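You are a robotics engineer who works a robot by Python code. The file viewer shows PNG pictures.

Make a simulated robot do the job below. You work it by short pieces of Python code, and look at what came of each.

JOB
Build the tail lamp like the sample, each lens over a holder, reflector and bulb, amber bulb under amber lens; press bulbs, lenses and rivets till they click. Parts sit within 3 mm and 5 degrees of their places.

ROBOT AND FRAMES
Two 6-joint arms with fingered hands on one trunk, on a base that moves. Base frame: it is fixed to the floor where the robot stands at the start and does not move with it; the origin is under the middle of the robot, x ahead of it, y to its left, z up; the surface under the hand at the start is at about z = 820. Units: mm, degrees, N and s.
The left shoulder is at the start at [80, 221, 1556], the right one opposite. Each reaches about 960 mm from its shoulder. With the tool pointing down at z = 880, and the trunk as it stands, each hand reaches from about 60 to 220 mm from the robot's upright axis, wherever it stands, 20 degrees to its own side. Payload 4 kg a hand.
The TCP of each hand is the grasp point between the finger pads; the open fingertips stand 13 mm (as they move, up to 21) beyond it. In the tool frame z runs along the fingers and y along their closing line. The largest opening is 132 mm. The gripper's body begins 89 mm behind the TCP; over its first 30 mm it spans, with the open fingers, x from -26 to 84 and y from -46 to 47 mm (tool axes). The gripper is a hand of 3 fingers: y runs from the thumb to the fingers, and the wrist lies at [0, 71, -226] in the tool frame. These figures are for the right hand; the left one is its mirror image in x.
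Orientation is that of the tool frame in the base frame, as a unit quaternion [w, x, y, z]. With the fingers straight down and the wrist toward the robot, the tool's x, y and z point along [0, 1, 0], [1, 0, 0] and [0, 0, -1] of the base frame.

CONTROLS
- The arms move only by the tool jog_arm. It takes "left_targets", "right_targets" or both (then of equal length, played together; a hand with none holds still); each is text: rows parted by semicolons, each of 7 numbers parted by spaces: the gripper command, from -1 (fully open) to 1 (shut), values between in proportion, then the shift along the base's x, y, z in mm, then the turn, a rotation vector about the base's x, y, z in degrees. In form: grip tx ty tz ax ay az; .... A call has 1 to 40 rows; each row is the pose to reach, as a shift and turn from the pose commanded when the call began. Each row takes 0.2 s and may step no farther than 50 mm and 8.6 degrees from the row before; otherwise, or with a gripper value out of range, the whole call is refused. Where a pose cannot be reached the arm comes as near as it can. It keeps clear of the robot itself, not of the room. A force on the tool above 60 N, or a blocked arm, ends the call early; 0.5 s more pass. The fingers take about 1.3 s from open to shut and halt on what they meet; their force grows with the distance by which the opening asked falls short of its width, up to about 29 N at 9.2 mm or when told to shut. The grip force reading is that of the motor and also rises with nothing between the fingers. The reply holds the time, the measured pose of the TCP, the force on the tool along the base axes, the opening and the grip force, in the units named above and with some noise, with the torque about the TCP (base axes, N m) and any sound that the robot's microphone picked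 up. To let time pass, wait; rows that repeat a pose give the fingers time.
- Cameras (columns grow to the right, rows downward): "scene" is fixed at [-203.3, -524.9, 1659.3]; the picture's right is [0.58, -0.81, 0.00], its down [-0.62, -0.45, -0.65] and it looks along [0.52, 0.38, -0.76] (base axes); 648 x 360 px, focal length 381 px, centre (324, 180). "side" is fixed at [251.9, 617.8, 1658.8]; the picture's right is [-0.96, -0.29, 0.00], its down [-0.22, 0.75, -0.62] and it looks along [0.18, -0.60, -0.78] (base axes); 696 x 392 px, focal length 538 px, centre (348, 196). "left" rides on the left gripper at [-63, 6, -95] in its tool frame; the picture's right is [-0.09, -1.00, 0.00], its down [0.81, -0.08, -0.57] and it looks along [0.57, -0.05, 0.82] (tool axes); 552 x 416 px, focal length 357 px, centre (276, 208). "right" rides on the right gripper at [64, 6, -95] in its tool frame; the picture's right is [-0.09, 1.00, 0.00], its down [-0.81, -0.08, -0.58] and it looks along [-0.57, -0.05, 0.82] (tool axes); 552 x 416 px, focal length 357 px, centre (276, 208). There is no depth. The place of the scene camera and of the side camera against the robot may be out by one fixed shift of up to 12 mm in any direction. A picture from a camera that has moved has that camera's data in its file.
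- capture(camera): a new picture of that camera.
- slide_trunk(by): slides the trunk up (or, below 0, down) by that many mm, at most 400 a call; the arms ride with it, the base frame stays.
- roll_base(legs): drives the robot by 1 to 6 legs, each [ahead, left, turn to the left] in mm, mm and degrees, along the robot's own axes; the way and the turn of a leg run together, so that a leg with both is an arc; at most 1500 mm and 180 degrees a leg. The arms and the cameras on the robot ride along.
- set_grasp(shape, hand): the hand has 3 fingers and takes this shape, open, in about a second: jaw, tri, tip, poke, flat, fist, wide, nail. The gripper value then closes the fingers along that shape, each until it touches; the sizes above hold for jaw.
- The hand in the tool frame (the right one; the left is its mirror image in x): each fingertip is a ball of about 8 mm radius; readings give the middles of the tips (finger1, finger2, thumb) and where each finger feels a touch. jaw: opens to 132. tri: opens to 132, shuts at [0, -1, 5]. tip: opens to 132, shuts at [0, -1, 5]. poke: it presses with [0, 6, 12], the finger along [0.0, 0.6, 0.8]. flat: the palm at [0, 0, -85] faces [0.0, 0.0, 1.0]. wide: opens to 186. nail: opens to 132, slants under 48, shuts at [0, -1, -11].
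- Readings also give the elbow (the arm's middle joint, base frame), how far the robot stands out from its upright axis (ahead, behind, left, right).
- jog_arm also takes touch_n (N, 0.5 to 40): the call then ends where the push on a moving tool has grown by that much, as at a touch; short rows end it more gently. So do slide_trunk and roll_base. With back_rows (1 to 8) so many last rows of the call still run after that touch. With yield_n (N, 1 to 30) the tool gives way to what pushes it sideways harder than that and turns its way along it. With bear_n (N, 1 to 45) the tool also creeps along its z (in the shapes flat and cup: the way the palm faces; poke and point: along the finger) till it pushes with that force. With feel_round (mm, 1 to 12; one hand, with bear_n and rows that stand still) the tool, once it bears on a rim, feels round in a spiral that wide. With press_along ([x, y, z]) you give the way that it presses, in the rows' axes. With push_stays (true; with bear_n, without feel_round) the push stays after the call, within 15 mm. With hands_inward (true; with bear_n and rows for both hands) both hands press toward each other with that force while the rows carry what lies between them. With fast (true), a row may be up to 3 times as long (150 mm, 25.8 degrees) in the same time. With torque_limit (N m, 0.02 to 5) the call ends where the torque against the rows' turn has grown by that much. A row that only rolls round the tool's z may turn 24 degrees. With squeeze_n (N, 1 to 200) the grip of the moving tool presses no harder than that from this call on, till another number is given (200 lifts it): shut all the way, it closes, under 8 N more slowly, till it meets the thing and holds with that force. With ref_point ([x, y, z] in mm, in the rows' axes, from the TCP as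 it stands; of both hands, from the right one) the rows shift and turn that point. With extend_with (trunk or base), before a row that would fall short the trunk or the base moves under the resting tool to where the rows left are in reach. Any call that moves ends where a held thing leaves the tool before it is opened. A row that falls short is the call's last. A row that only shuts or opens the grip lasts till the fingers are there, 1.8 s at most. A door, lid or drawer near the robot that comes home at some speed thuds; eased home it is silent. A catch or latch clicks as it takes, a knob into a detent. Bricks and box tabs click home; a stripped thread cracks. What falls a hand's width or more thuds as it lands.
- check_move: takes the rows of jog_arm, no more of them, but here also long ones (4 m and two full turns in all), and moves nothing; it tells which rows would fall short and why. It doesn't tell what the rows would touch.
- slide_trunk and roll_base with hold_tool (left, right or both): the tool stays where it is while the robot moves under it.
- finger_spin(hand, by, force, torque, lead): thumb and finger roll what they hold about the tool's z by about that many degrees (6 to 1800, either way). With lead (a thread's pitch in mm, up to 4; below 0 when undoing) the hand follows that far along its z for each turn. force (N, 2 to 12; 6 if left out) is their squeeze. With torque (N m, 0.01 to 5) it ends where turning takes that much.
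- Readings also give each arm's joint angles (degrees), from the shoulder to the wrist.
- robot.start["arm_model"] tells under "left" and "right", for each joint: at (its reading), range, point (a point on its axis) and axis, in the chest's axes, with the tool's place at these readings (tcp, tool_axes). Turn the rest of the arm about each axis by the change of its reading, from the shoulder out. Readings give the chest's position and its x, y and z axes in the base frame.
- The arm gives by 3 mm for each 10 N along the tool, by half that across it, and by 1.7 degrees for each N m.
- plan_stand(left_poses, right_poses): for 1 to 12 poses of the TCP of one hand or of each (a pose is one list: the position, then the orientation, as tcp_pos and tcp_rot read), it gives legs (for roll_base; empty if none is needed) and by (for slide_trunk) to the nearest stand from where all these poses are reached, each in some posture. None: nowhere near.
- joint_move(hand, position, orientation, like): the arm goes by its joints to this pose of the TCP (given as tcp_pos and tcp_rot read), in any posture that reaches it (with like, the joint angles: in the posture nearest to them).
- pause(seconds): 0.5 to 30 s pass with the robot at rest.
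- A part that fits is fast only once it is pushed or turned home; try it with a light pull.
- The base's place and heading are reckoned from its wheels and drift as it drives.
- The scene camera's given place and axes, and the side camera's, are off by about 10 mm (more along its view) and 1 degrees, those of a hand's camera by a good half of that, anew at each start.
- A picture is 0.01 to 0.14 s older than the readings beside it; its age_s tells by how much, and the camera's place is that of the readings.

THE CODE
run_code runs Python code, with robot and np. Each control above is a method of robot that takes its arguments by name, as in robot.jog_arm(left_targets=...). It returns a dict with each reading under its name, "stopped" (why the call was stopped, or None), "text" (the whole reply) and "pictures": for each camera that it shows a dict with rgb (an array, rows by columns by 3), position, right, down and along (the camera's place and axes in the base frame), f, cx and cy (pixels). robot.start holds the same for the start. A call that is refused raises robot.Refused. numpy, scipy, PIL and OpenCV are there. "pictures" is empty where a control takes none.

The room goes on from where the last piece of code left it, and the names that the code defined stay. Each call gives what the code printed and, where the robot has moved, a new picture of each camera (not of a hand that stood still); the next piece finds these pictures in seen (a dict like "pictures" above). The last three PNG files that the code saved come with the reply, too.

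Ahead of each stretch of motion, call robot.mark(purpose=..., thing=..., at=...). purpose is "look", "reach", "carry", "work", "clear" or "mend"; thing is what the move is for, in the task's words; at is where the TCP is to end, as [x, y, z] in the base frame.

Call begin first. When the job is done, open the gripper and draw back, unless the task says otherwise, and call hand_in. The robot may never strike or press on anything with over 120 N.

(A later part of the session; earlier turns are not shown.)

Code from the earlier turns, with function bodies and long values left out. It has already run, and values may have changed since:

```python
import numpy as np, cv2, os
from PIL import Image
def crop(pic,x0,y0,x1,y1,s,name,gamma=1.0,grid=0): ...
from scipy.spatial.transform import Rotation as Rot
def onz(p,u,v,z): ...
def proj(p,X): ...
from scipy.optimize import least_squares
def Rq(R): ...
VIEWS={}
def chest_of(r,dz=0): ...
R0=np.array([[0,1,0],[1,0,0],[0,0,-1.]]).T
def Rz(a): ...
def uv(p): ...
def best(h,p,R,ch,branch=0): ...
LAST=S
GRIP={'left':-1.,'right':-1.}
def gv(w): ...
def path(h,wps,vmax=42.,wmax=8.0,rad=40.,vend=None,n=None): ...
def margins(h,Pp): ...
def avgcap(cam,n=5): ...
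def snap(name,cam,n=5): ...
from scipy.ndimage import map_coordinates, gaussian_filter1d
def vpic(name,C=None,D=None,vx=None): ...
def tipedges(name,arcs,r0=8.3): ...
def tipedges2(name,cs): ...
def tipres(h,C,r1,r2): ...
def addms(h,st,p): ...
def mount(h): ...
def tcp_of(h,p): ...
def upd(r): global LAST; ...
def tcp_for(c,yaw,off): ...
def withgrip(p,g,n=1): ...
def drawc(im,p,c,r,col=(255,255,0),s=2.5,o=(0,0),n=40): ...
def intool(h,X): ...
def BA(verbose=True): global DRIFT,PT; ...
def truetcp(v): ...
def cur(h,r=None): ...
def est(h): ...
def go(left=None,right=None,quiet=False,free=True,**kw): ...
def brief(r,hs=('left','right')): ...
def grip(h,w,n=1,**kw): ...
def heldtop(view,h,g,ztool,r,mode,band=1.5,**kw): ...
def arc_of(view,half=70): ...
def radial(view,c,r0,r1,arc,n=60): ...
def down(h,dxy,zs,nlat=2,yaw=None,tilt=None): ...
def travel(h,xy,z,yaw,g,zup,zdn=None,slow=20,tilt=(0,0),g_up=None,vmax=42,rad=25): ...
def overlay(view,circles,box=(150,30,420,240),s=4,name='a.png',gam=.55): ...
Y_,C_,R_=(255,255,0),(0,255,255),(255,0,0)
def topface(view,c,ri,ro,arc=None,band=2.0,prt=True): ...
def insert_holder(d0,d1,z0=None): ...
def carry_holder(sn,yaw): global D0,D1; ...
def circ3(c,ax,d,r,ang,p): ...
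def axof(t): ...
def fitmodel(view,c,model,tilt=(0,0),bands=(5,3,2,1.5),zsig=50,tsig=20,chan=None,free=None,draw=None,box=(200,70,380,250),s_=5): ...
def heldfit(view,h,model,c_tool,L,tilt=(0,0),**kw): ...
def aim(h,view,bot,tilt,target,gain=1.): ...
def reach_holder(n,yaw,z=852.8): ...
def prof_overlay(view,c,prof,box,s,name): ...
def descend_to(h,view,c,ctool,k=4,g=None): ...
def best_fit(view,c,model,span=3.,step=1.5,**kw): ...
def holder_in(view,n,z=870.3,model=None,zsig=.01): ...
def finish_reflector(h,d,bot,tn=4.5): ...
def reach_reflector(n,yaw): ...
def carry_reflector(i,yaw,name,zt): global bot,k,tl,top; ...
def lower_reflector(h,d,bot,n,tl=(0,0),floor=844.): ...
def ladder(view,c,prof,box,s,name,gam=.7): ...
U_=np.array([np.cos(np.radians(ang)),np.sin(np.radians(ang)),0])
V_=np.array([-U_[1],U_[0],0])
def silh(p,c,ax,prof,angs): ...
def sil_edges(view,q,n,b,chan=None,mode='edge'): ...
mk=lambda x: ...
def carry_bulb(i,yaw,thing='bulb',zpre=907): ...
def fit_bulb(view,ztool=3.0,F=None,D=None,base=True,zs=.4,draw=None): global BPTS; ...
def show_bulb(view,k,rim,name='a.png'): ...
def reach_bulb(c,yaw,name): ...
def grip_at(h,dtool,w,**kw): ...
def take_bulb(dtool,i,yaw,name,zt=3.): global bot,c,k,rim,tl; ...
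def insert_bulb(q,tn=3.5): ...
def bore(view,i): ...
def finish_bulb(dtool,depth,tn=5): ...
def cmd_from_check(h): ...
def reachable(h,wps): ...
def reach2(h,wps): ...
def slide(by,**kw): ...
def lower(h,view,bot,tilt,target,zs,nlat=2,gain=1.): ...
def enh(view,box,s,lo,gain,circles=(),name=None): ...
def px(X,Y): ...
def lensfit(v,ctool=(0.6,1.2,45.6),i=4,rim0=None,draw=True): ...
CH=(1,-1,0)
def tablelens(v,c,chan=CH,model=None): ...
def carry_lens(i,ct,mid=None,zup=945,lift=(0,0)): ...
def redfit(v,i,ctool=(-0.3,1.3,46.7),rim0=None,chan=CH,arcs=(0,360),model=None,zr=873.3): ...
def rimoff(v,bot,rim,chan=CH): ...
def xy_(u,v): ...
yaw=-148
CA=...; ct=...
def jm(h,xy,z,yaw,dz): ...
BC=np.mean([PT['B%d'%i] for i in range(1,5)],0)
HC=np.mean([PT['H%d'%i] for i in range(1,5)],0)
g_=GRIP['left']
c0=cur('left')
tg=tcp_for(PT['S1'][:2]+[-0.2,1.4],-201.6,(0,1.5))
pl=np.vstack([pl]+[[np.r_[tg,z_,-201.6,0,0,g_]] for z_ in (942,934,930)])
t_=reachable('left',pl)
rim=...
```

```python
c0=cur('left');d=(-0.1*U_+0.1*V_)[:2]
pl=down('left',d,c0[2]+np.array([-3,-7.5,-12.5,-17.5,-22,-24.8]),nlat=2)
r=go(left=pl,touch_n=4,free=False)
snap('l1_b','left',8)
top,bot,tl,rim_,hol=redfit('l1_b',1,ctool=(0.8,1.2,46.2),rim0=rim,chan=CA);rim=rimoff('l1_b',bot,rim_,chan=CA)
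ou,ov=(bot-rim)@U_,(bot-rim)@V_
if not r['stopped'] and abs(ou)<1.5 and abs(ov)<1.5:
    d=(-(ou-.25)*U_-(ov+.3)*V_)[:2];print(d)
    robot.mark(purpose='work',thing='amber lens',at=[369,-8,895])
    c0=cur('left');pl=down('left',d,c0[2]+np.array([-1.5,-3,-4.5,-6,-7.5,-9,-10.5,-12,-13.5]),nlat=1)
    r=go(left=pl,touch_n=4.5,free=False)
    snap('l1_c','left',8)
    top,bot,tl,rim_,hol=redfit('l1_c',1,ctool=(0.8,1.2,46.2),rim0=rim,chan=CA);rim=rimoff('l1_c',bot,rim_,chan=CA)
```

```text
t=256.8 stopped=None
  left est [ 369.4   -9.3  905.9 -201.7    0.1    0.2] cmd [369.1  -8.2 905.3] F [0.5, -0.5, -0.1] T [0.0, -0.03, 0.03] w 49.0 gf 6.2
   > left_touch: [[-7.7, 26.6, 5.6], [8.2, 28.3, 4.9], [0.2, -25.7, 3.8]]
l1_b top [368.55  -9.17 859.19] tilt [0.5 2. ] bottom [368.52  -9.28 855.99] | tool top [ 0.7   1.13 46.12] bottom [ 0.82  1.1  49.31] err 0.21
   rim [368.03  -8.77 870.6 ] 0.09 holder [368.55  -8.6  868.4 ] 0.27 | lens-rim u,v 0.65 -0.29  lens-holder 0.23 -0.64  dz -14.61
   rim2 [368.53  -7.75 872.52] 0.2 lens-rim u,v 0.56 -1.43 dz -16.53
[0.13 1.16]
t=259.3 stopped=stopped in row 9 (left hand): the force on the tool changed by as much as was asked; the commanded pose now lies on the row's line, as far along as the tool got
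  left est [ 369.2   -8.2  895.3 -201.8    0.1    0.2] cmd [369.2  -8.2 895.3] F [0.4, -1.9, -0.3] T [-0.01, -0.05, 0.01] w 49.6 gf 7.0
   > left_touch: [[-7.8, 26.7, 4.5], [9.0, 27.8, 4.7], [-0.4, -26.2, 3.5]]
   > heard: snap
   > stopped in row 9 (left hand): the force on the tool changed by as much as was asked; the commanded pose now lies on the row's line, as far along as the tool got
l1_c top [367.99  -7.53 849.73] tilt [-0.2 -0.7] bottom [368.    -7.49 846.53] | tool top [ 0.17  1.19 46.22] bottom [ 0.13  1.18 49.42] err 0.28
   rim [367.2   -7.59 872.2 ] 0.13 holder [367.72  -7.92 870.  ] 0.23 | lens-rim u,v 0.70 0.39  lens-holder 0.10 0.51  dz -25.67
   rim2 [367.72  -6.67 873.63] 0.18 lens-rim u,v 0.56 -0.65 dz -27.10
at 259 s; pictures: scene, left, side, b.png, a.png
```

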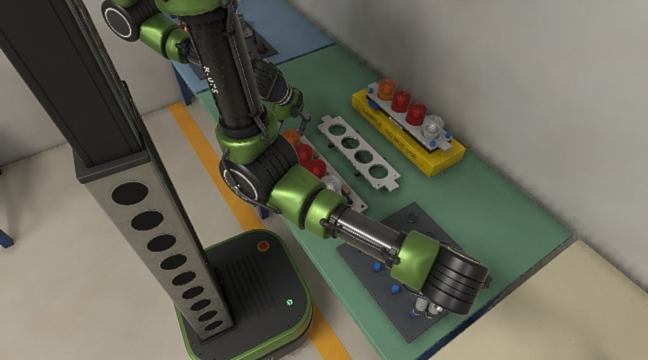

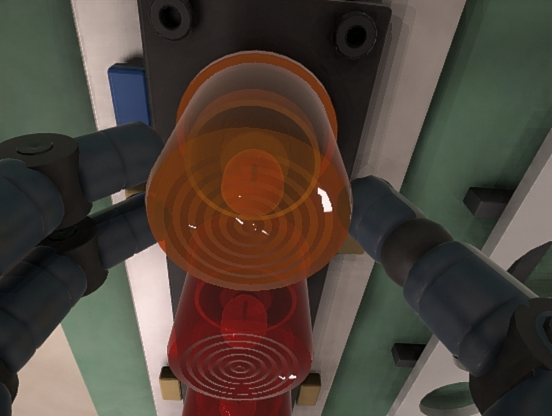

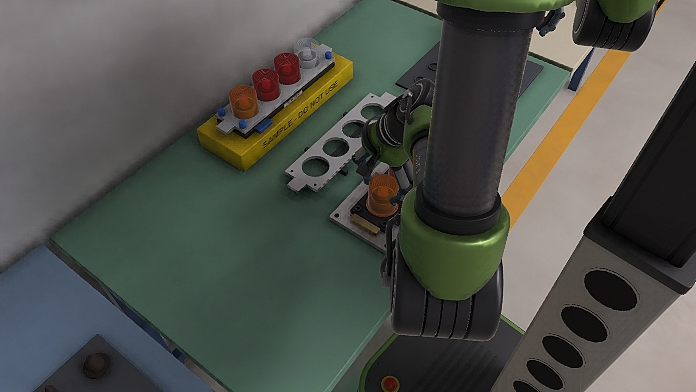

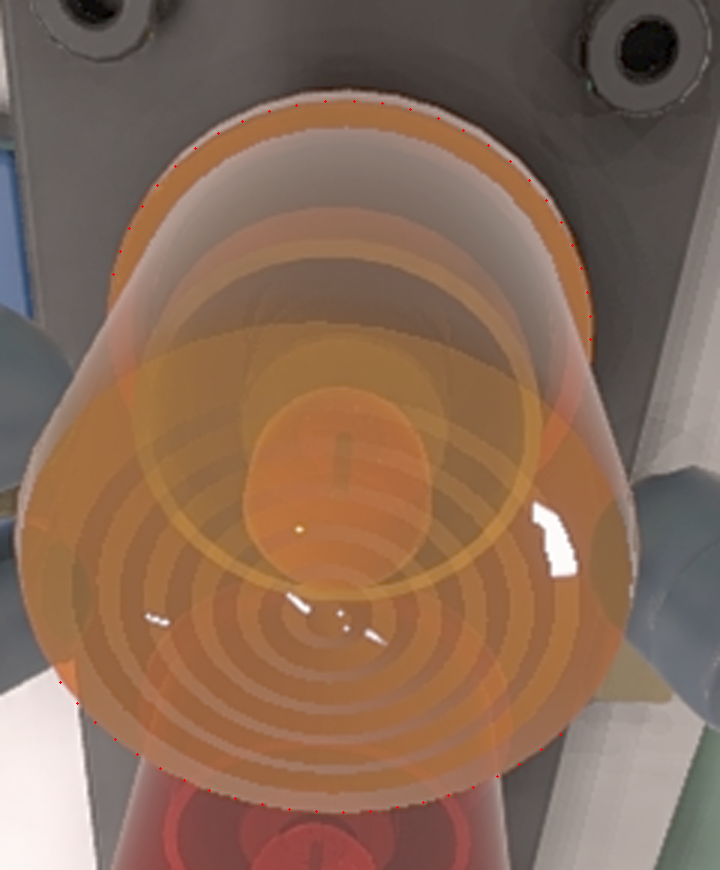

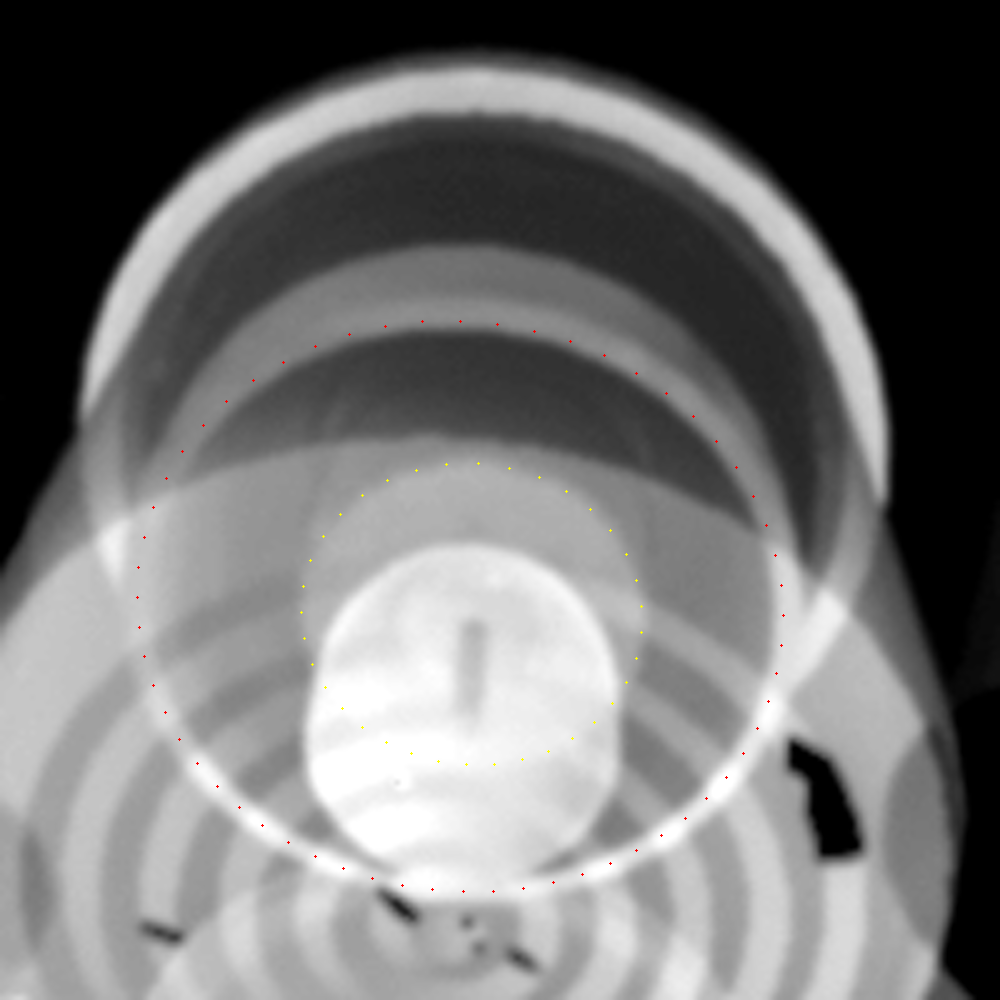

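```python
def uvf(p): return np.array([p@U_,p@V_,p[2]]).round(1)
print('bezel centre',uvf(BC),'housing centre',uvf(HC))
for n in ('B1','B2','B3','B4','C1','C2','T1','T2'): print(n,uvf(PT[n]-np.r_[BC[:2],0]))
for n in ('H1','H2','H3','H4','S1','S2','S3','S4'): print(n,uvf(PT[n]-np.r_[HC[:2],0]))
p=vpic('l1_a')
for q in ((445,157),(442,167),(385,306),(381,316)): print('bar',q,uvf(onz(p,*q,836.5)-np.r_[BC[:2],0]))
crop(VIEWS['L1_a']['pic'],210,300,450,416,5,'a.png',gamma=.7,grid=10)
crop(VIEWS['l2_a']['pic'],380,0,552,380,3,'b.png',gamma=.7,grid=20)
crop(VIEWS['l4_a']['pic'],450,0,552,250,4,'c.png',gamma=.7,grid=20)
```

```text
bezel centre [511.2  25.1 842.8] housing centre [346.   25.  848.4]
B1 [ 30.1 140.9 842.8]
B2 [-30.1 140.7 842.8]
B3 [  30.  -140.8  842.8]
B4 [ -30.  -140.9  842.7]
C1 [ 41.7 150.  842.7]
C2 [-42.  150.1 842.6]
T1 [ 14.4 173.6 842.8]
T2 [-14.9 173.9 842.7]
H1 [ 30.  140.5 848.4]
H2 [-29.9 140.7 848.4]
H3 [  30.  -140.6  848.4]
H4 [ -30.1 -140.6  848.3]
S1 [ -0.3 101.7 856.6]
S2 [ -0.1  33.8 856.5]
S3 [ -0.2 -34.5 856.6]
S4 [  -0.4 -102.5  856.5]
bar (445, 157) [-63.2  80.3 836.5]
bar (442, 167) [-62.5  74.  836.5]
bar (385, 306) [-61.6 -45.8 836.5]
bar (381, 316) [-61.4 -57.7 836.5]
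at 259 s; pictures: a.png, b.png, c.png
```

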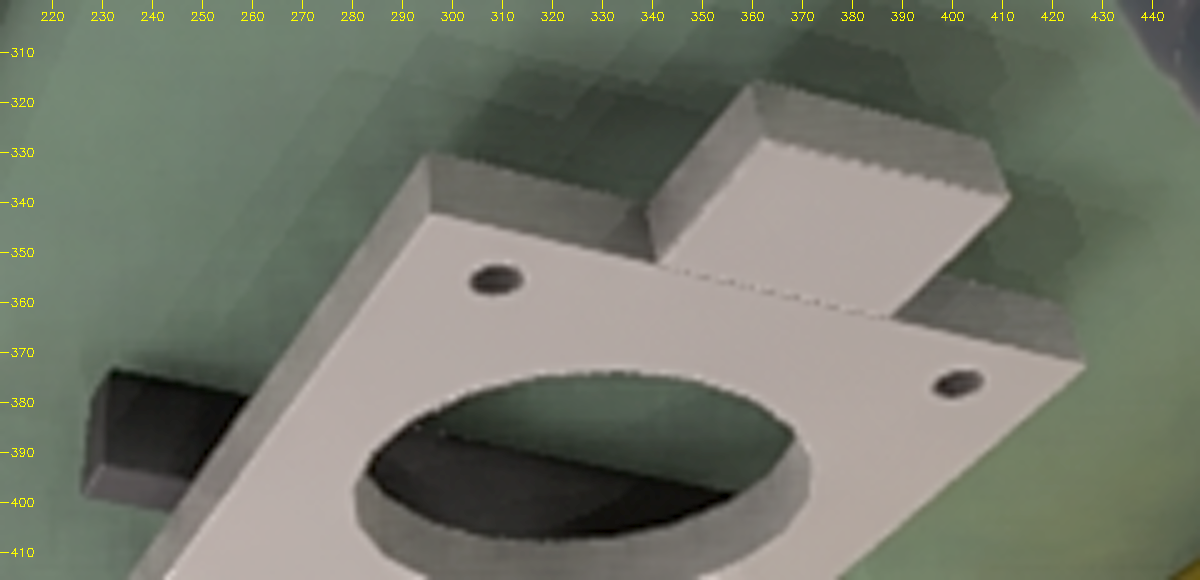

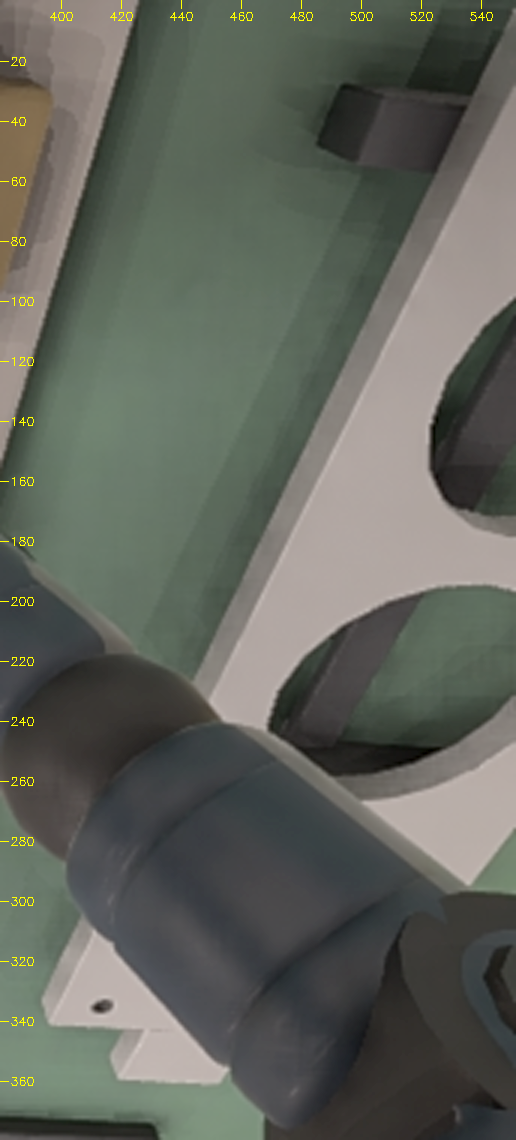

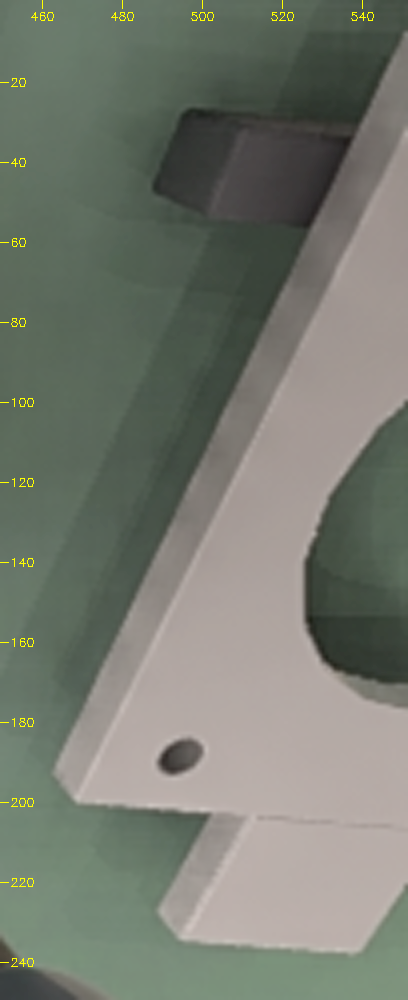

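```python
p=vpic('L1_a')
T=onz(p,296.3,342.3,842.8);print(uvf(T-np.r_[BC[:2],0]))
for t_ in (5,6,7,8): print(t_,proj(p,T-[0,0,t_]).round(1))
p=vpic('l4_a');T=onz(p,469,200,842.8);print(uvf(T-np.r_[BC[:2],0]))
for t_ in (5,6,7,8): print(t_,proj(p,T-[0,0,t_]).round(1))
W=[BC+V_*s_ for s_ in (102,34,-34,-102)]
x,e=fitmodel('L1_a',W[0],[[0,28.2,(-100,100),'edge']],bands=(5,3,2),tsig=.01,zsig=.01);print(uvf(x[:3]-np.r_[BC[:2],0]),e)
y,e=fitmodel('L1_a',x[:3],[[0,28.2,(-100,100),'edge']],free=[(0,1)],bands=(2,1.5),draw='a.png',box=(260,350,400,416),s_=7);print(y[5:],e)
for n in ('B1','B2'):
    x,e=best_fit('L1_a',PT[n]+[0,1,0],[[0,2.9,(0,360),'indark']],span=1.5,tsig=.01,zsig=.01);y,e2=fitmodel('L1_a',x[:3],[[0,2.9,(0,360),'indark']],free=[(0,1)],bands=(1.5,1.5));print(n,uvf(x[:3]-np.r_[BC[:2],0]),y[5:],e2)
```

```text
[-42.3 152.3 842.8]
5 [295.8 334. ]
6 [295.7 332.4]
7 [295.6 330.8]
8 [295.4 329.2]
[ -42.2 -148.7  842.8]
5 [465.2 195.2]
6 [464.5 194.3]
7 [463.7 193.4]
8 [463.  192.4]
[ -0.4 104.7 842.8] 0.1947548895306066
[28.28] 0.19831761656219782
B1 [ 29.2 143.4 842.8] [2.9] 0.10017718880486928
B2 [-30.5 143.3 842.8] [2.92] 0.09562562626720725
at 259 s; pictures: a.png
```

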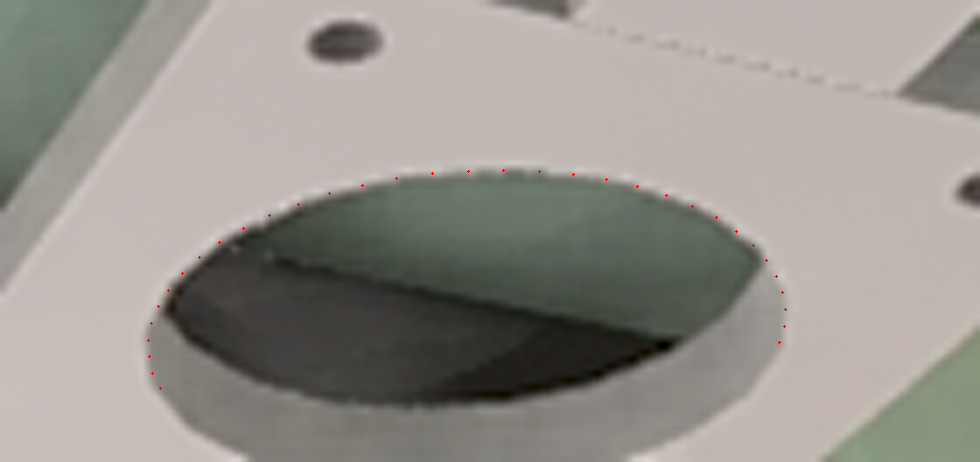

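```python
yaw=-201.6;tg=tcp_for(BC[:2]+1.5*V_[:2]-0.3*U_[:2],yaw,(0,0))
pl=travel('left',tg,843.2,yaw,gv(104),zup=936,zdn=905,slow=26,rad=22,g_up=gv(80))
print([np.r_[uv(p_[:3]),round((1-p_[6])*66)].tolist() for p_ in pl]);print(margins('left',pl));t_=reachable('left',pl);print(t_)
```

```text
[[346.0, 128.0, 904.0, 54.0], [347.0, 128.0, 923.0, 70.0], [373.0, 111.0, 931.0, 84.0], [408.0, 90.0, 924.0, 89.0], [442.0, 69.0, 918.0, 94.0], [476.0, 48.0, 911.0, 99.0], [507.0, 29.0, 900.0, 104.0], [511.0, 27.0, 877.0, 104.0], [511.0, 27.0, 869.0, 104.0], [511.0, 27.0, 860.0, 104.0], [511.0, 27.0, 852.0, 104.0], [511.0, 27.0, 846.0, 104.0], [511.0, 27.0, 843.0, 104.0]]
38/3 35/3 36/3 42/3 48/6 47/6 47/6 50/6 51/6 52/6 53/6 54/6 54/6
ok
at 259 s; pictures: scene, side
```

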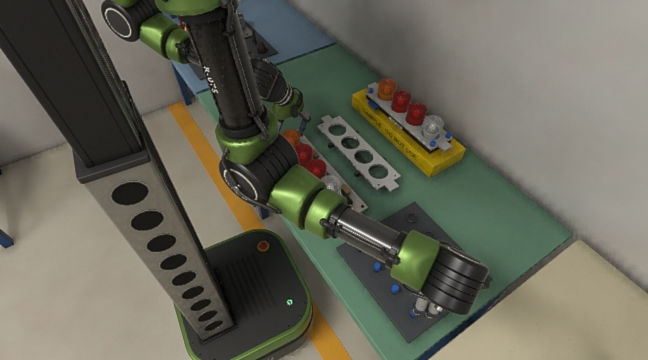

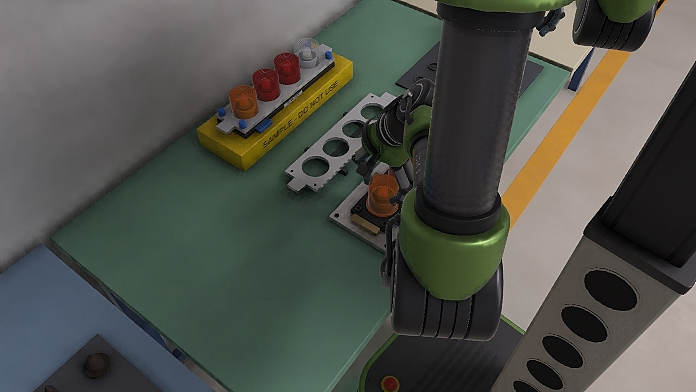

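```python
robot.mark(purpose='clear',thing='amber lens',at=[369,-8,940])
r=grip('left',72,quiet=True)
pl=travel('left',tg,843.2,yaw,gv(104),zup=943,zdn=922,slow=26,rad=22,g_up=gv(84))
t_=reachable('left',pl);print(t_)
if t_=='ok':
    robot.mark(purpose='reach',thing='bezel',at=[tg[0],tg[1],843])
    r=go(left=pl)
    snap('bz_a','left',6)
    print(LAST['left_fingertips'])
    W=[BC+V_*s_ for s_ in (102,34,-34,-102)]
    overlay('bz_a',[(w_+1.5*V_,28.3,R_) for w_ in W]+[(PT[n]+1.5*V_,2.9,Y_) for n in ('B3','B4')],box=(0,0,552,416),s=2,gam=.7)
```

```text
ok
t=263.7 stopped=None
  left est [ 484.4 -163.   842.6 -201.7   -0.     0.1] cmd [ 484.7 -163.2  843.1] F [0.1, 0.7, -0.6] T [-0.01, 0.02, 0.01] w 104.9 gf 0.1
[[-12.5, 60.0, 6.0], [12.5, 59.1, 6.0], [0.2, -61.0, 4.4]]
at 264 s; pictures: scene, left, side, a.png
```

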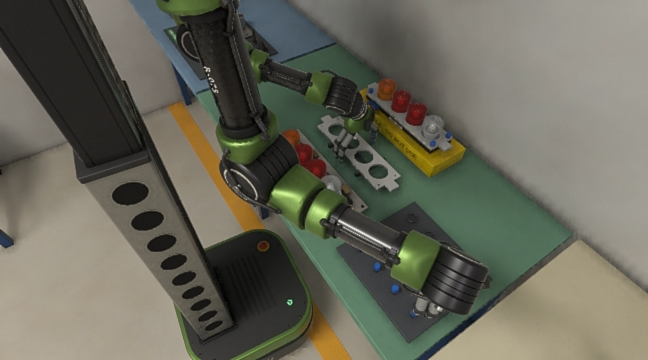

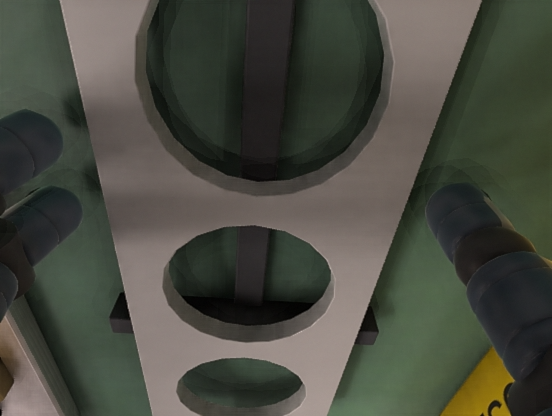

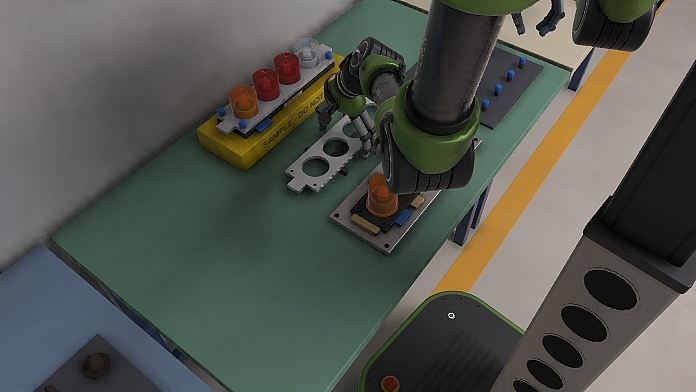

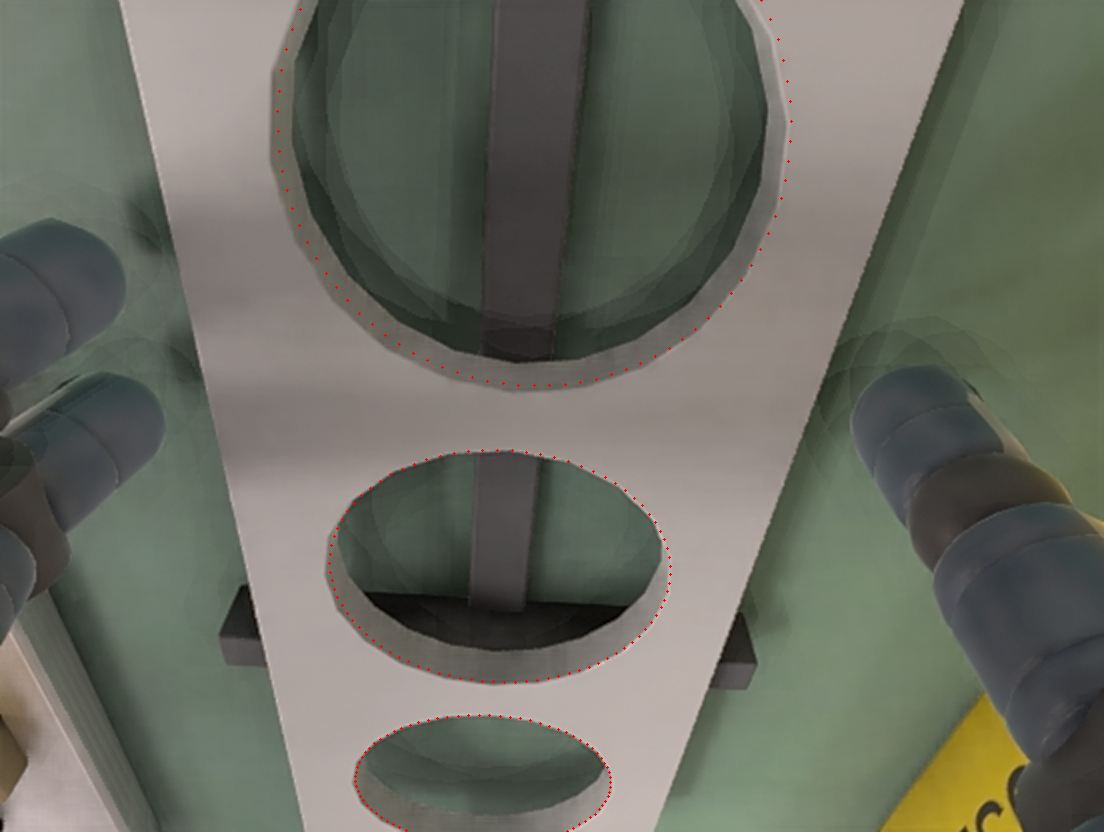

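```python
WV=[102.,34.,-34.,-102.]
def Rpl(x): return Rot.from_rotvec(np.radians(x[4]*U_+x[5]*V_)).as_matrix()@Rz(x[3])@np.stack([U_,V_,[0,0,1.]],1)
def plate_model(wins=(1,2,3),edges=True,R=28.3,skip=20):
    P=[];N=[]
    for i in wins:
        t=np.radians(np.arange(0,360,4.));d=np.stack([np.cos(t),np.sin(t),0*t],1);P.append(d*R+[0,WV[i],0]);N.append(-d)
    if edges:
        s=np.arange(-140,70,2.);s=s[np.abs(s)>skip]
        for sg in (1,-1): P.append(np.stack([0*s+42*sg,s,0*s],1));N.append(np.tile([sg,0,0.],(len(s),1)))
    return np.vstack(P),np.vstack(N)
def fitplate(view,x,model=None,bands=(6,3,2,1.5),prior=(50,50,50,20,20,20),draw=None,chan=None,mode='edge',box=(0,0,552,416),s_=2):
    p=vpic(view);im=p['rgb'].astype(float);P,Nn=plate_model() if model is None else model;x=np.array(x,float);x0=x.copy()
    def pts(x):
        R=Rpl(x);X=x[:3]+P@R.T;q=proj(p,X);t=proj(p,X+.3*np.cross(Nn,[0,0,1.])@R.T)-q;n=np.stack([t[:,1],-t[:,0]],1);n/=np.linalg.norm(n,axis=1)[:,None]
        n*=np.sign(((proj(p,X+.3*Nn@R.T)-q)*n).sum(1))[:,None];return q,n
    for b in bands:
        q,n=pts(x);tt=np.arange(-b,b+.01,.1);Q=q[:,None]+n[:,None]*tt[None,:,None]-.5
        I=np.stack([map_coordinates(im[...,c_],[Q[...,1],Q[...,0]],order=3,mode='nearest') for c_ in range(3)],-1)
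        G=gaussian_filter1d(I,5,axis=1,order=1,mode='nearest');Sg=np.linalg.norm(G,axis=-1);j=Sg.argmax(1)
        ok=(j>0)&(j<len(tt)-1)&(q[:,0]>3)&(q[:,1]>3)&(q[:,0]<549)&(q[:,1]<413);E=q+n*tt[j][:,None];n0=n
        s=least_squares(lambda x:np.r_[((pts(x)[0]-E)*n0).sum(1)[ok],(x-x0)/np.array(prior)],x,loss='cauchy',f_scale=.5);x=s.x
    if draw:
        X0,Y0,X1,Y1=box;I=cv2.resize((255*(p['rgb'][Y0:Y1,X0:X1]/255.)**.65).astype(np.uint8),None,fx=s_,fy=s_,interpolation=cv2.INTER_CUBIC)
        for a in pts(x)[0][::2]: cv2.circle(I,(int((a[0]-X0)*s_),int((a[1]-Y0)*s_)),1,R_,-1)
        Image.fromarray(I).save(draw)
    Pt,Rt=tcp_of('left',VIEWS[view]['pic']);Rr=Rt.T@Rpl(x)
    print(view,'centre',x[:3].round(2),'uv',uvf(x[:3]),'yaw,pitch(about u),roll(about v)',x[3:].round(2),'| tool',(Rt.T@(x[:3]-Pt)).round(2),'yaw in tool %.2f pitch %.2f roll %.2f'%(np.degrees(Rr[1,1]),np.degrees(Rr[2,1]),np.degrees(Rr[2,0])),'err %.2f'%np.median(np.abs(s.fun[:-6])))
    return x
xb=fitplate('bz_a',np.r_[BC+1.5*V_-.6*U_,0,0,0],draw='a.png')
Pt,Rt=tcp_of('left',VIEWS['bz_a']['pic']);ct=Rt.T@(xb[:3]-Pt)
print('tip centres below the top:',5-ct[2])
```

```text
bz_a centre [ 484.45 -164.7   842.06] uv [511.1  25.1 842.1] yaw,pitch(about u),roll(about v) [ 0.19 -0.21  1.03] | tool [ 1.7  -0.47  0.27] yaw in tool 0.26 pitch 0.17 roll 0.97 err 0.28
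tip centres below the top: 4.72703045325456
at 264 s; pictures: a.png
```

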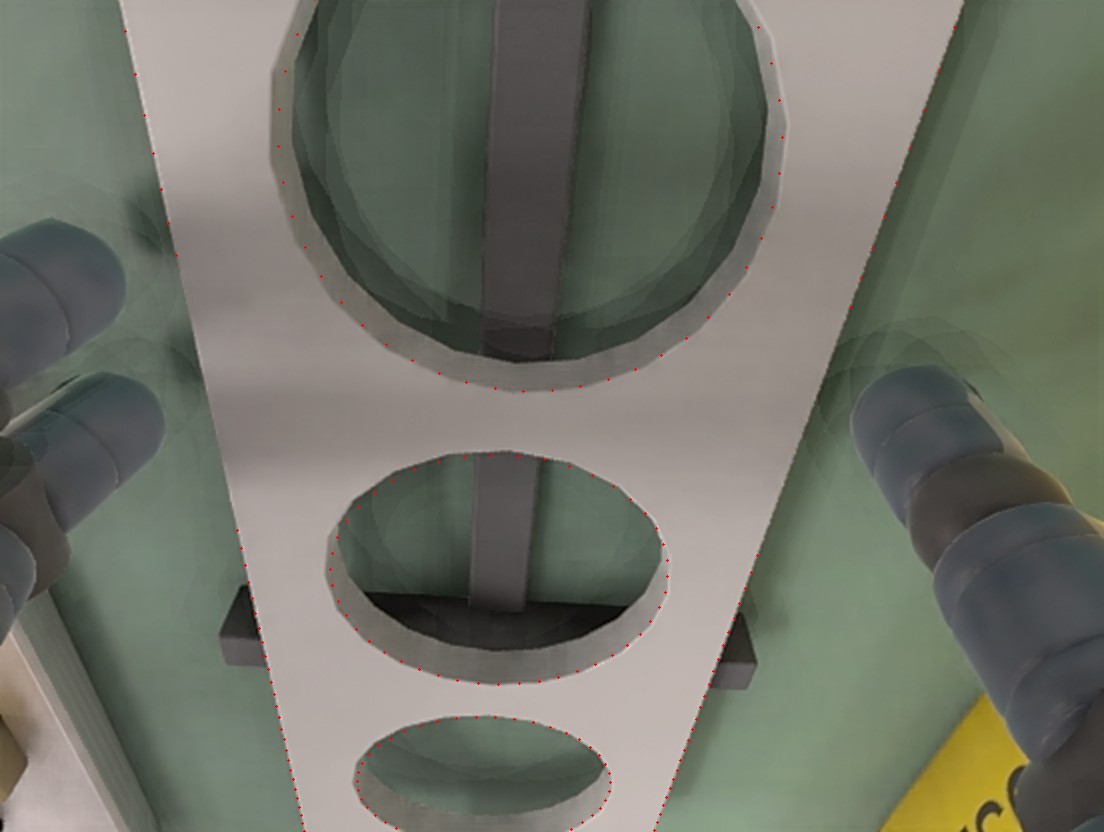

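```python
for R__ in (28.3,28.5,28.7,28.9):
    fitplate('bz_a',xb,plate_model(R=R__),bands=(3,2,1.5))
r=grip('left',75,squeeze_n=22)
print(LAST['left_fingertips'])
snap('bz_b','left',6)
xb2=fitplate('bz_b',xb,plate_model(R=28.6),draw='a.png')
```

```text
bz_a centre [ 484.46 -164.71  842.06] uv [511.1  25.1 842.1] yaw,pitch(about u),roll(about v) [ 0.19 -0.21  1.05] | tool [ 1.7  -0.48  0.28] yaw in tool 0.26 pitch 0.17 roll 0.99 err 0.28
bz_a centre [ 484.2  -164.33  842.08] uv [510.7  25.4 842.1] yaw,pitch(about u),roll(about v) [ 0.21 -0.18  0.11] | tool [ 1.44 -0.1   0.26] yaw in tool 0.28 pitch 0.15 roll 0.05 err 0.29
bz_a centre [ 484.14 -164.32  842.04] uv [510.6  25.3 842. ] yaw,pitch(about u),roll(about v) [ 0.22 -0.21  0.02] | tool [ 1.46 -0.04  0.29] yaw in tool 0.29 pitch 0.17 roll -0.04 err 0.21
bz_a centre [ 484.07 -164.36  841.94] uv [510.6  25.3 841.9] yaw,pitch(about u),roll(about v) [ 0.22 -0.24 -0.12] | tool [1.52 0.01 0.39] yaw in tool 0.29 pitch 0.20 roll -0.18 err 0.28
t=265.1 stopped=None
  left est [ 484.2 -162.9  842.4 -201.7   -0.     0.1] cmd [ 484.7 -163.2  843.1] F [-1.2, -0.3, 0.2] T [-0.03, 0.04, 0.02] w 78.1 gf 11.8
   > left_mean force: [-0.02, 0.03, -0.02]
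   > left_touch: [[-11.9, 41.8, 5.0], [11.2, 42.0, 5.2], [0.2, -41.4, 4.0]]
   > right_mean force: [0.01, -0.02, -0.07]
[[-11.6, 47.9, 4.5], [12.4, 48.0, 5.2], [0.3, -47.7, 4.0]]
bz_b centre [ 482.97 -163.6   842.31] uv [509.3  25.6 842.3] yaw,pitch(about u),roll(about v) [ 0.27 -0.2  -0.21] | tool [ 1.27  1.1  -0.16] yaw in tool 0.33 pitch 0.16 roll -0.32 err 0.21
at 265 s; pictures: scene, left, side, a.png
```

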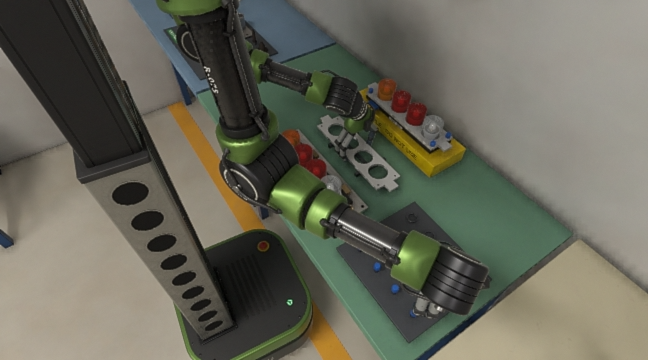

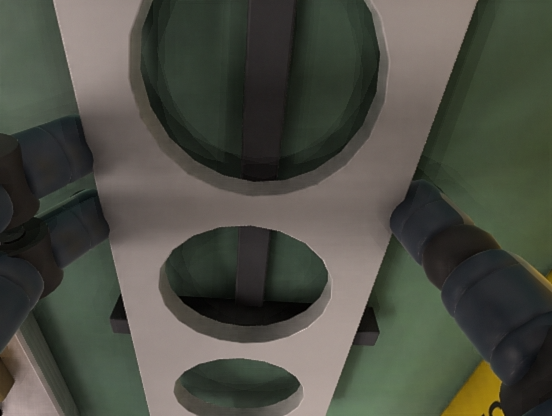

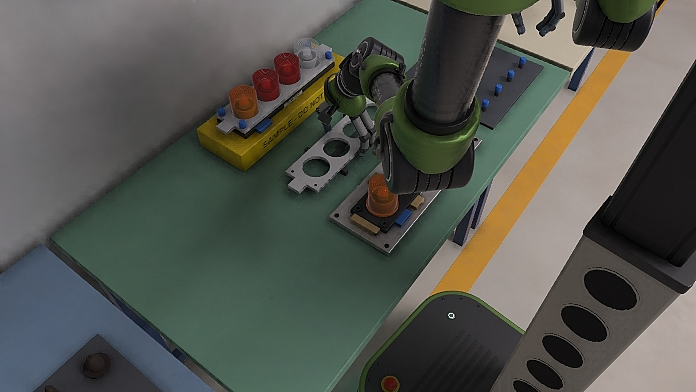

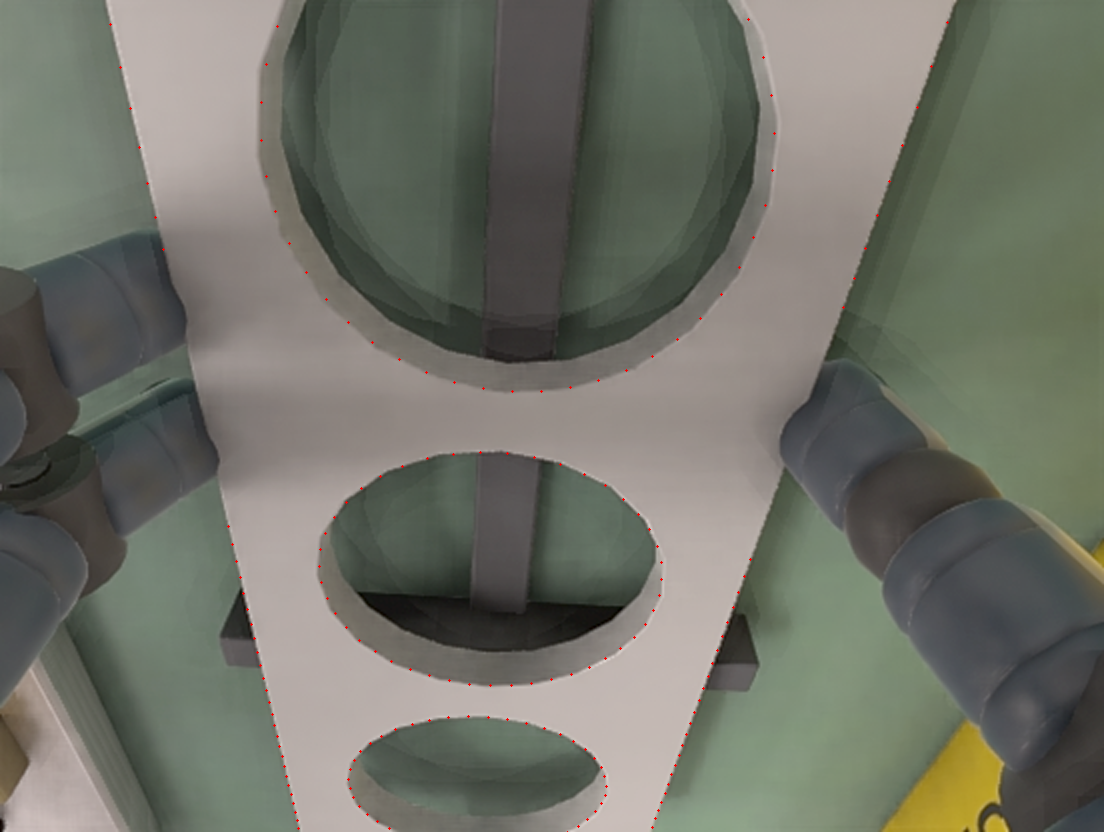

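```python
g_=GRIP['left'];c0=cur('left');tg=tcp_for(HC[:2]+1.0*V_[:2]-0.5*U_[:2],-201.6,(1.3,1.1))
pl=path('left',[[c0[0],c0[1],885,-201.6,0,0,g_],[*xy_(455,26),930,-201.6,0,0,g_],[*tg,928,-201.6,0,0,g_],[*tg,917,-201.6,0,0,g_]],rad=[25,40,10],vmax=28)
print([uvf(p_[:3]).tolist() for p_ in pl]);t_=reachable('left',pl);print(t_)
if t_=='ok':
    robot.mark(purpose='carry',thing='bezel',at=[tg[0],tg[1],856])
    r=go(left=pl)
    snap('bz_c','left',8)
    Pt,Rt=tcp_of('left',VIEWS['bz_c']['pic'])
    PM=plate_model(R=28.65)
    xb3=fitplate('bz_c',np.r_[Pt+Rt@[1.3,1.1,-.1],0.25,-.2,0],PM,draw='a.png',bands=(4,3,2,1.5))
```

```text
[[510.7, 26.6, 851.1], [510.2, 26.6, 870.8], [499.1, 26.5, 893.3], [479.8, 26.3, 909.8], [457.7, 26.2, 922.1], [433.1, 26.3, 928.3], [407.7, 26.6, 929.1], [382.3, 26.8, 928.7], [357.8, 27.1, 928.2], [346.6, 27.3, 921.9], [346.6, 27.3, 917.0]]
ok
t=267.7 stopped=None
  left est [ 331.7 -101.2  916.1 -201.7   -0.1   -0. ] cmd [ 332.1 -101.9  916.8] F [0.3, 0.3, -1.2] T [-0.03, 0.03, -0.02] w 79.0 gf 13.1
   > left_touch: [[-12.4, 42.2, 4.6], [12.2, 41.8, 5.5], [-0.1, -41.7, 3.8]]
bz_c centre [ 331.01 -102.41  915.66] uv [345.5  26.6 915.7] yaw,pitch(about u),roll(about v) [ 0.26 -0.18 -0.24] | tool [1.37 0.9  0.24] yaw in tool 0.38 pitch 0.11 roll -0.16 err 0.27
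at 268 s; pictures: scene, left, side, a.png
```

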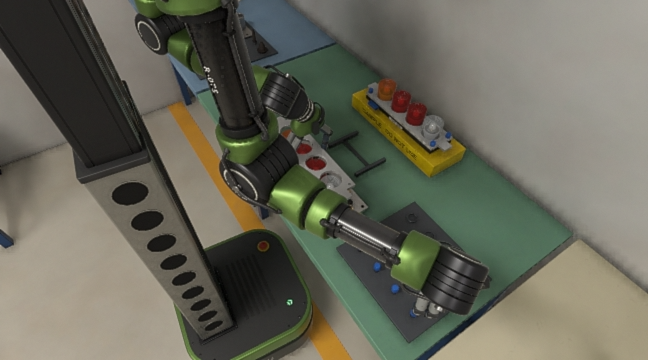

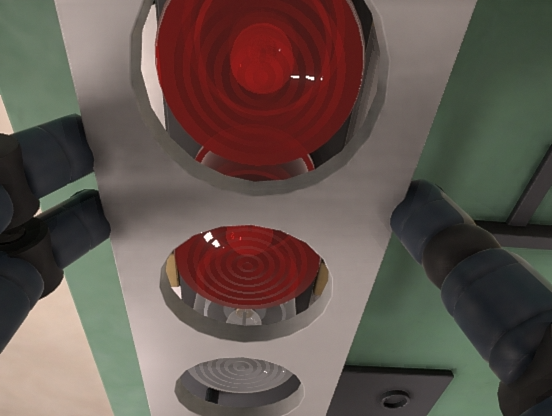

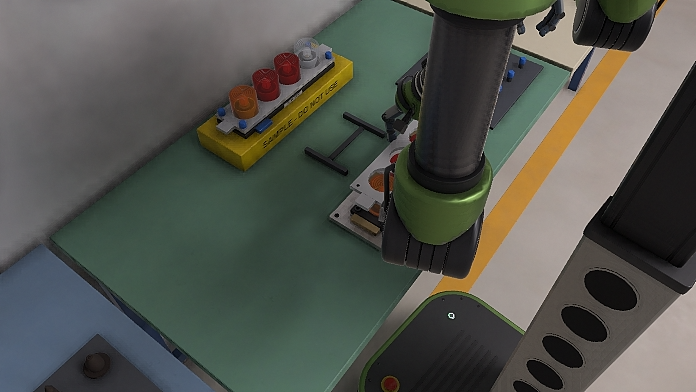

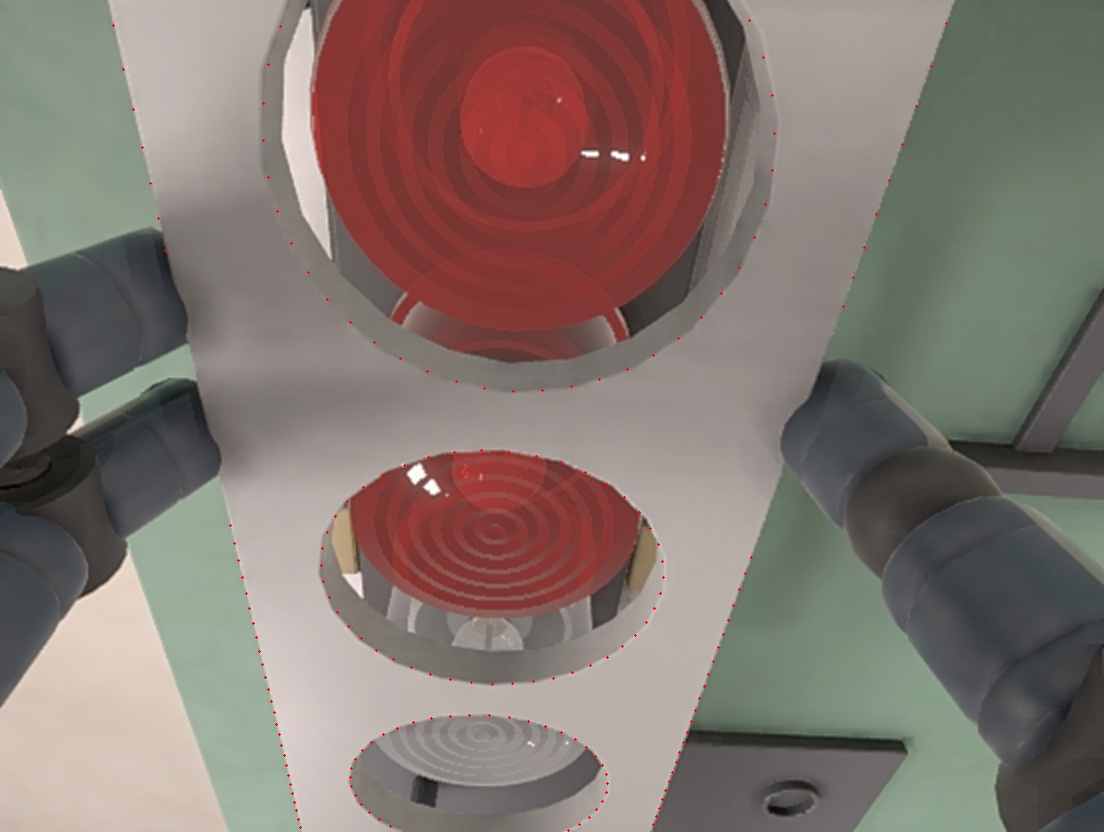

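```python
def lens_tops(v,xb,z0=902.,draw=True):
    p=vpic(v);out=[]
    arcs={1:(75,285),2:(100,260),3:(125,235)}
    x,e=best_fit(v,np.r_[PT['S2'][:2]+[0,1.5],z0],[[0,27.0,arcs[1],'inbright']],span=1.5,step=1.5,tsig=.01,zsig=3,chan=CH);z=x[2];print('S2',uvf(x[:3]),round(e,2))
    out.append(x[:3])
    x,e=best_fit(v,np.r_[PT['S3'][:2]+[0,1.5],z],[[0,27.0,arcs[2],'inbright']],span=1.5,step=1.5,tsig=.01,zsig=.01,chan=CH);print('S3',uvf(x[:3]),round(e,2));out.append(x[:3])
    x,e=best_fit(v,np.r_[PT['S4'][:2]+[0,1.5],z],[[0,27.0,arcs[3],'inbright']],span=1.5,step=1.5,tsig=.01,zsig=.01);print('S4',uvf(x[:3]),round(e,2));out.append(x[:3])
    R=Rpl(xb)
    for i,o in zip((1,2,3),out):
        w=xb[:3]+R@[0,WV[i],-7.5];print('window',i+1,'- lens: u %.2f v %.2f  gap z %.1f'%((w-o)@U_,(w-o)@V_,w[2]-o[2]))
    if draw: overlay(v,[(o,27.0,Y_) for o in out],box=(120,0,400,416),s=3,gam=.7,name='b.png')
    return out
o=lens_tops('bz_c',xb3)
```

```text
S2 [344.8  60.4 901.5] 0.12
S3 [345.2  -7.7 901.5] 0.07
S4 [345.5 -76.6 901.5] 0.07
window 2 - lens: u 0.58 v 0.16  gap z 6.6
window 3 - lens: u 0.50 v 0.30  gap z 6.8
window 4 - lens: u 0.49 v 1.13  gap z 7.0
at 268 s; pictures: b.png
```

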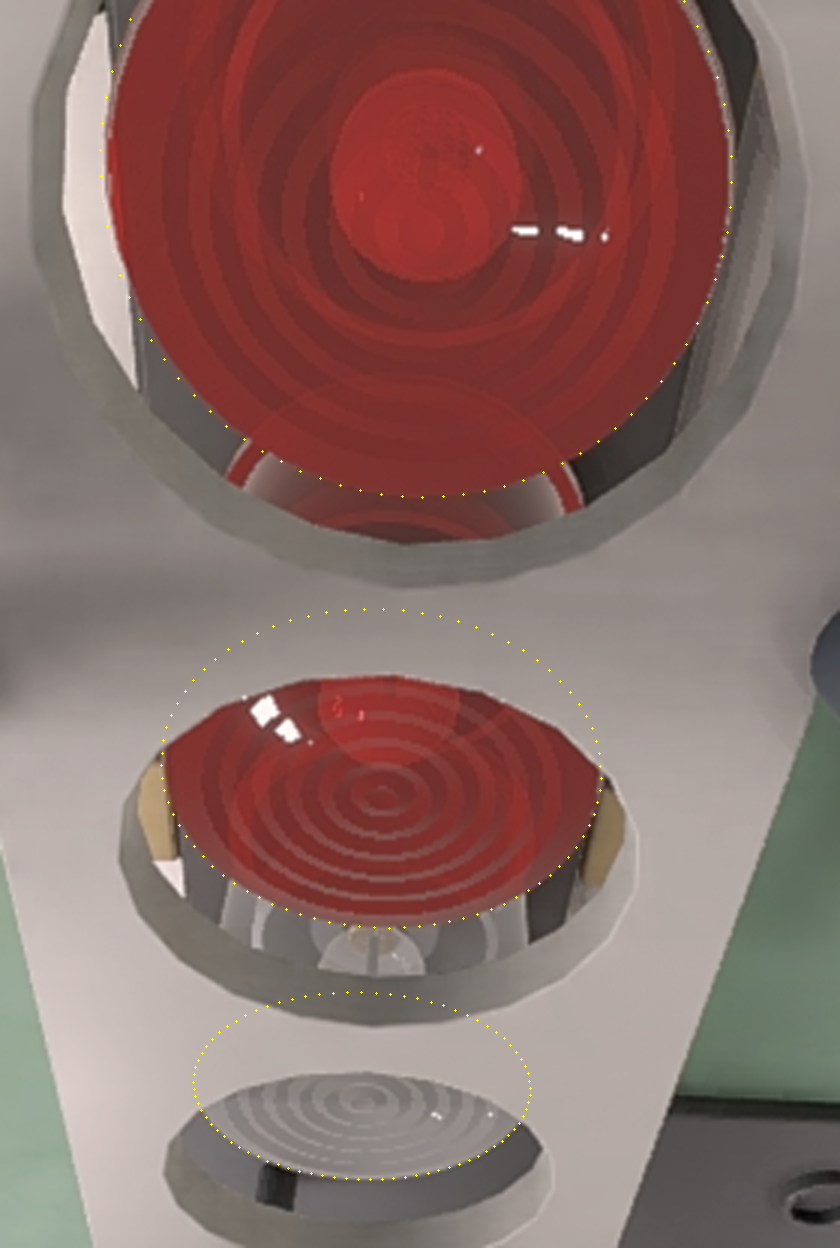

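```python
c0=cur('left');d=(-0.55*U_-0.25*V_)[:2]
pl=down('left',d,c0[2]-np.array([2,4.5,7,9.5,13,17.5,22.5,27.5,32.5,37.5,42.5,47.5,52,55]),nlat=2)
r=go(left=pl,touch_n=3.5,free=False)
snap('bz_d','left',8)
Pt,Rt=tcp_of('left',VIEWS['bz_d']['pic'])
crop(VIEWS['bz_d']['pic'],0,0,552,416,2,'a.png',gamma=.7)
```

```text
t=270.9 stopped=None
  left est [ 331.7 -101.5  861.6 -201.6    0.     0.1] cmd [ 331.5 -101.9  861.8] F [0.6, 0.0, -0.9] T [-0.01, -0.02, -0.01] w 79.0 gf 12.5
   > left_touch: [[-12.0, 41.7, 5.3], [11.8, 42.2, 4.7], [-0.2, -41.8, 3.8]]
at 271 s; pictures: scene, left, side, a.png
```

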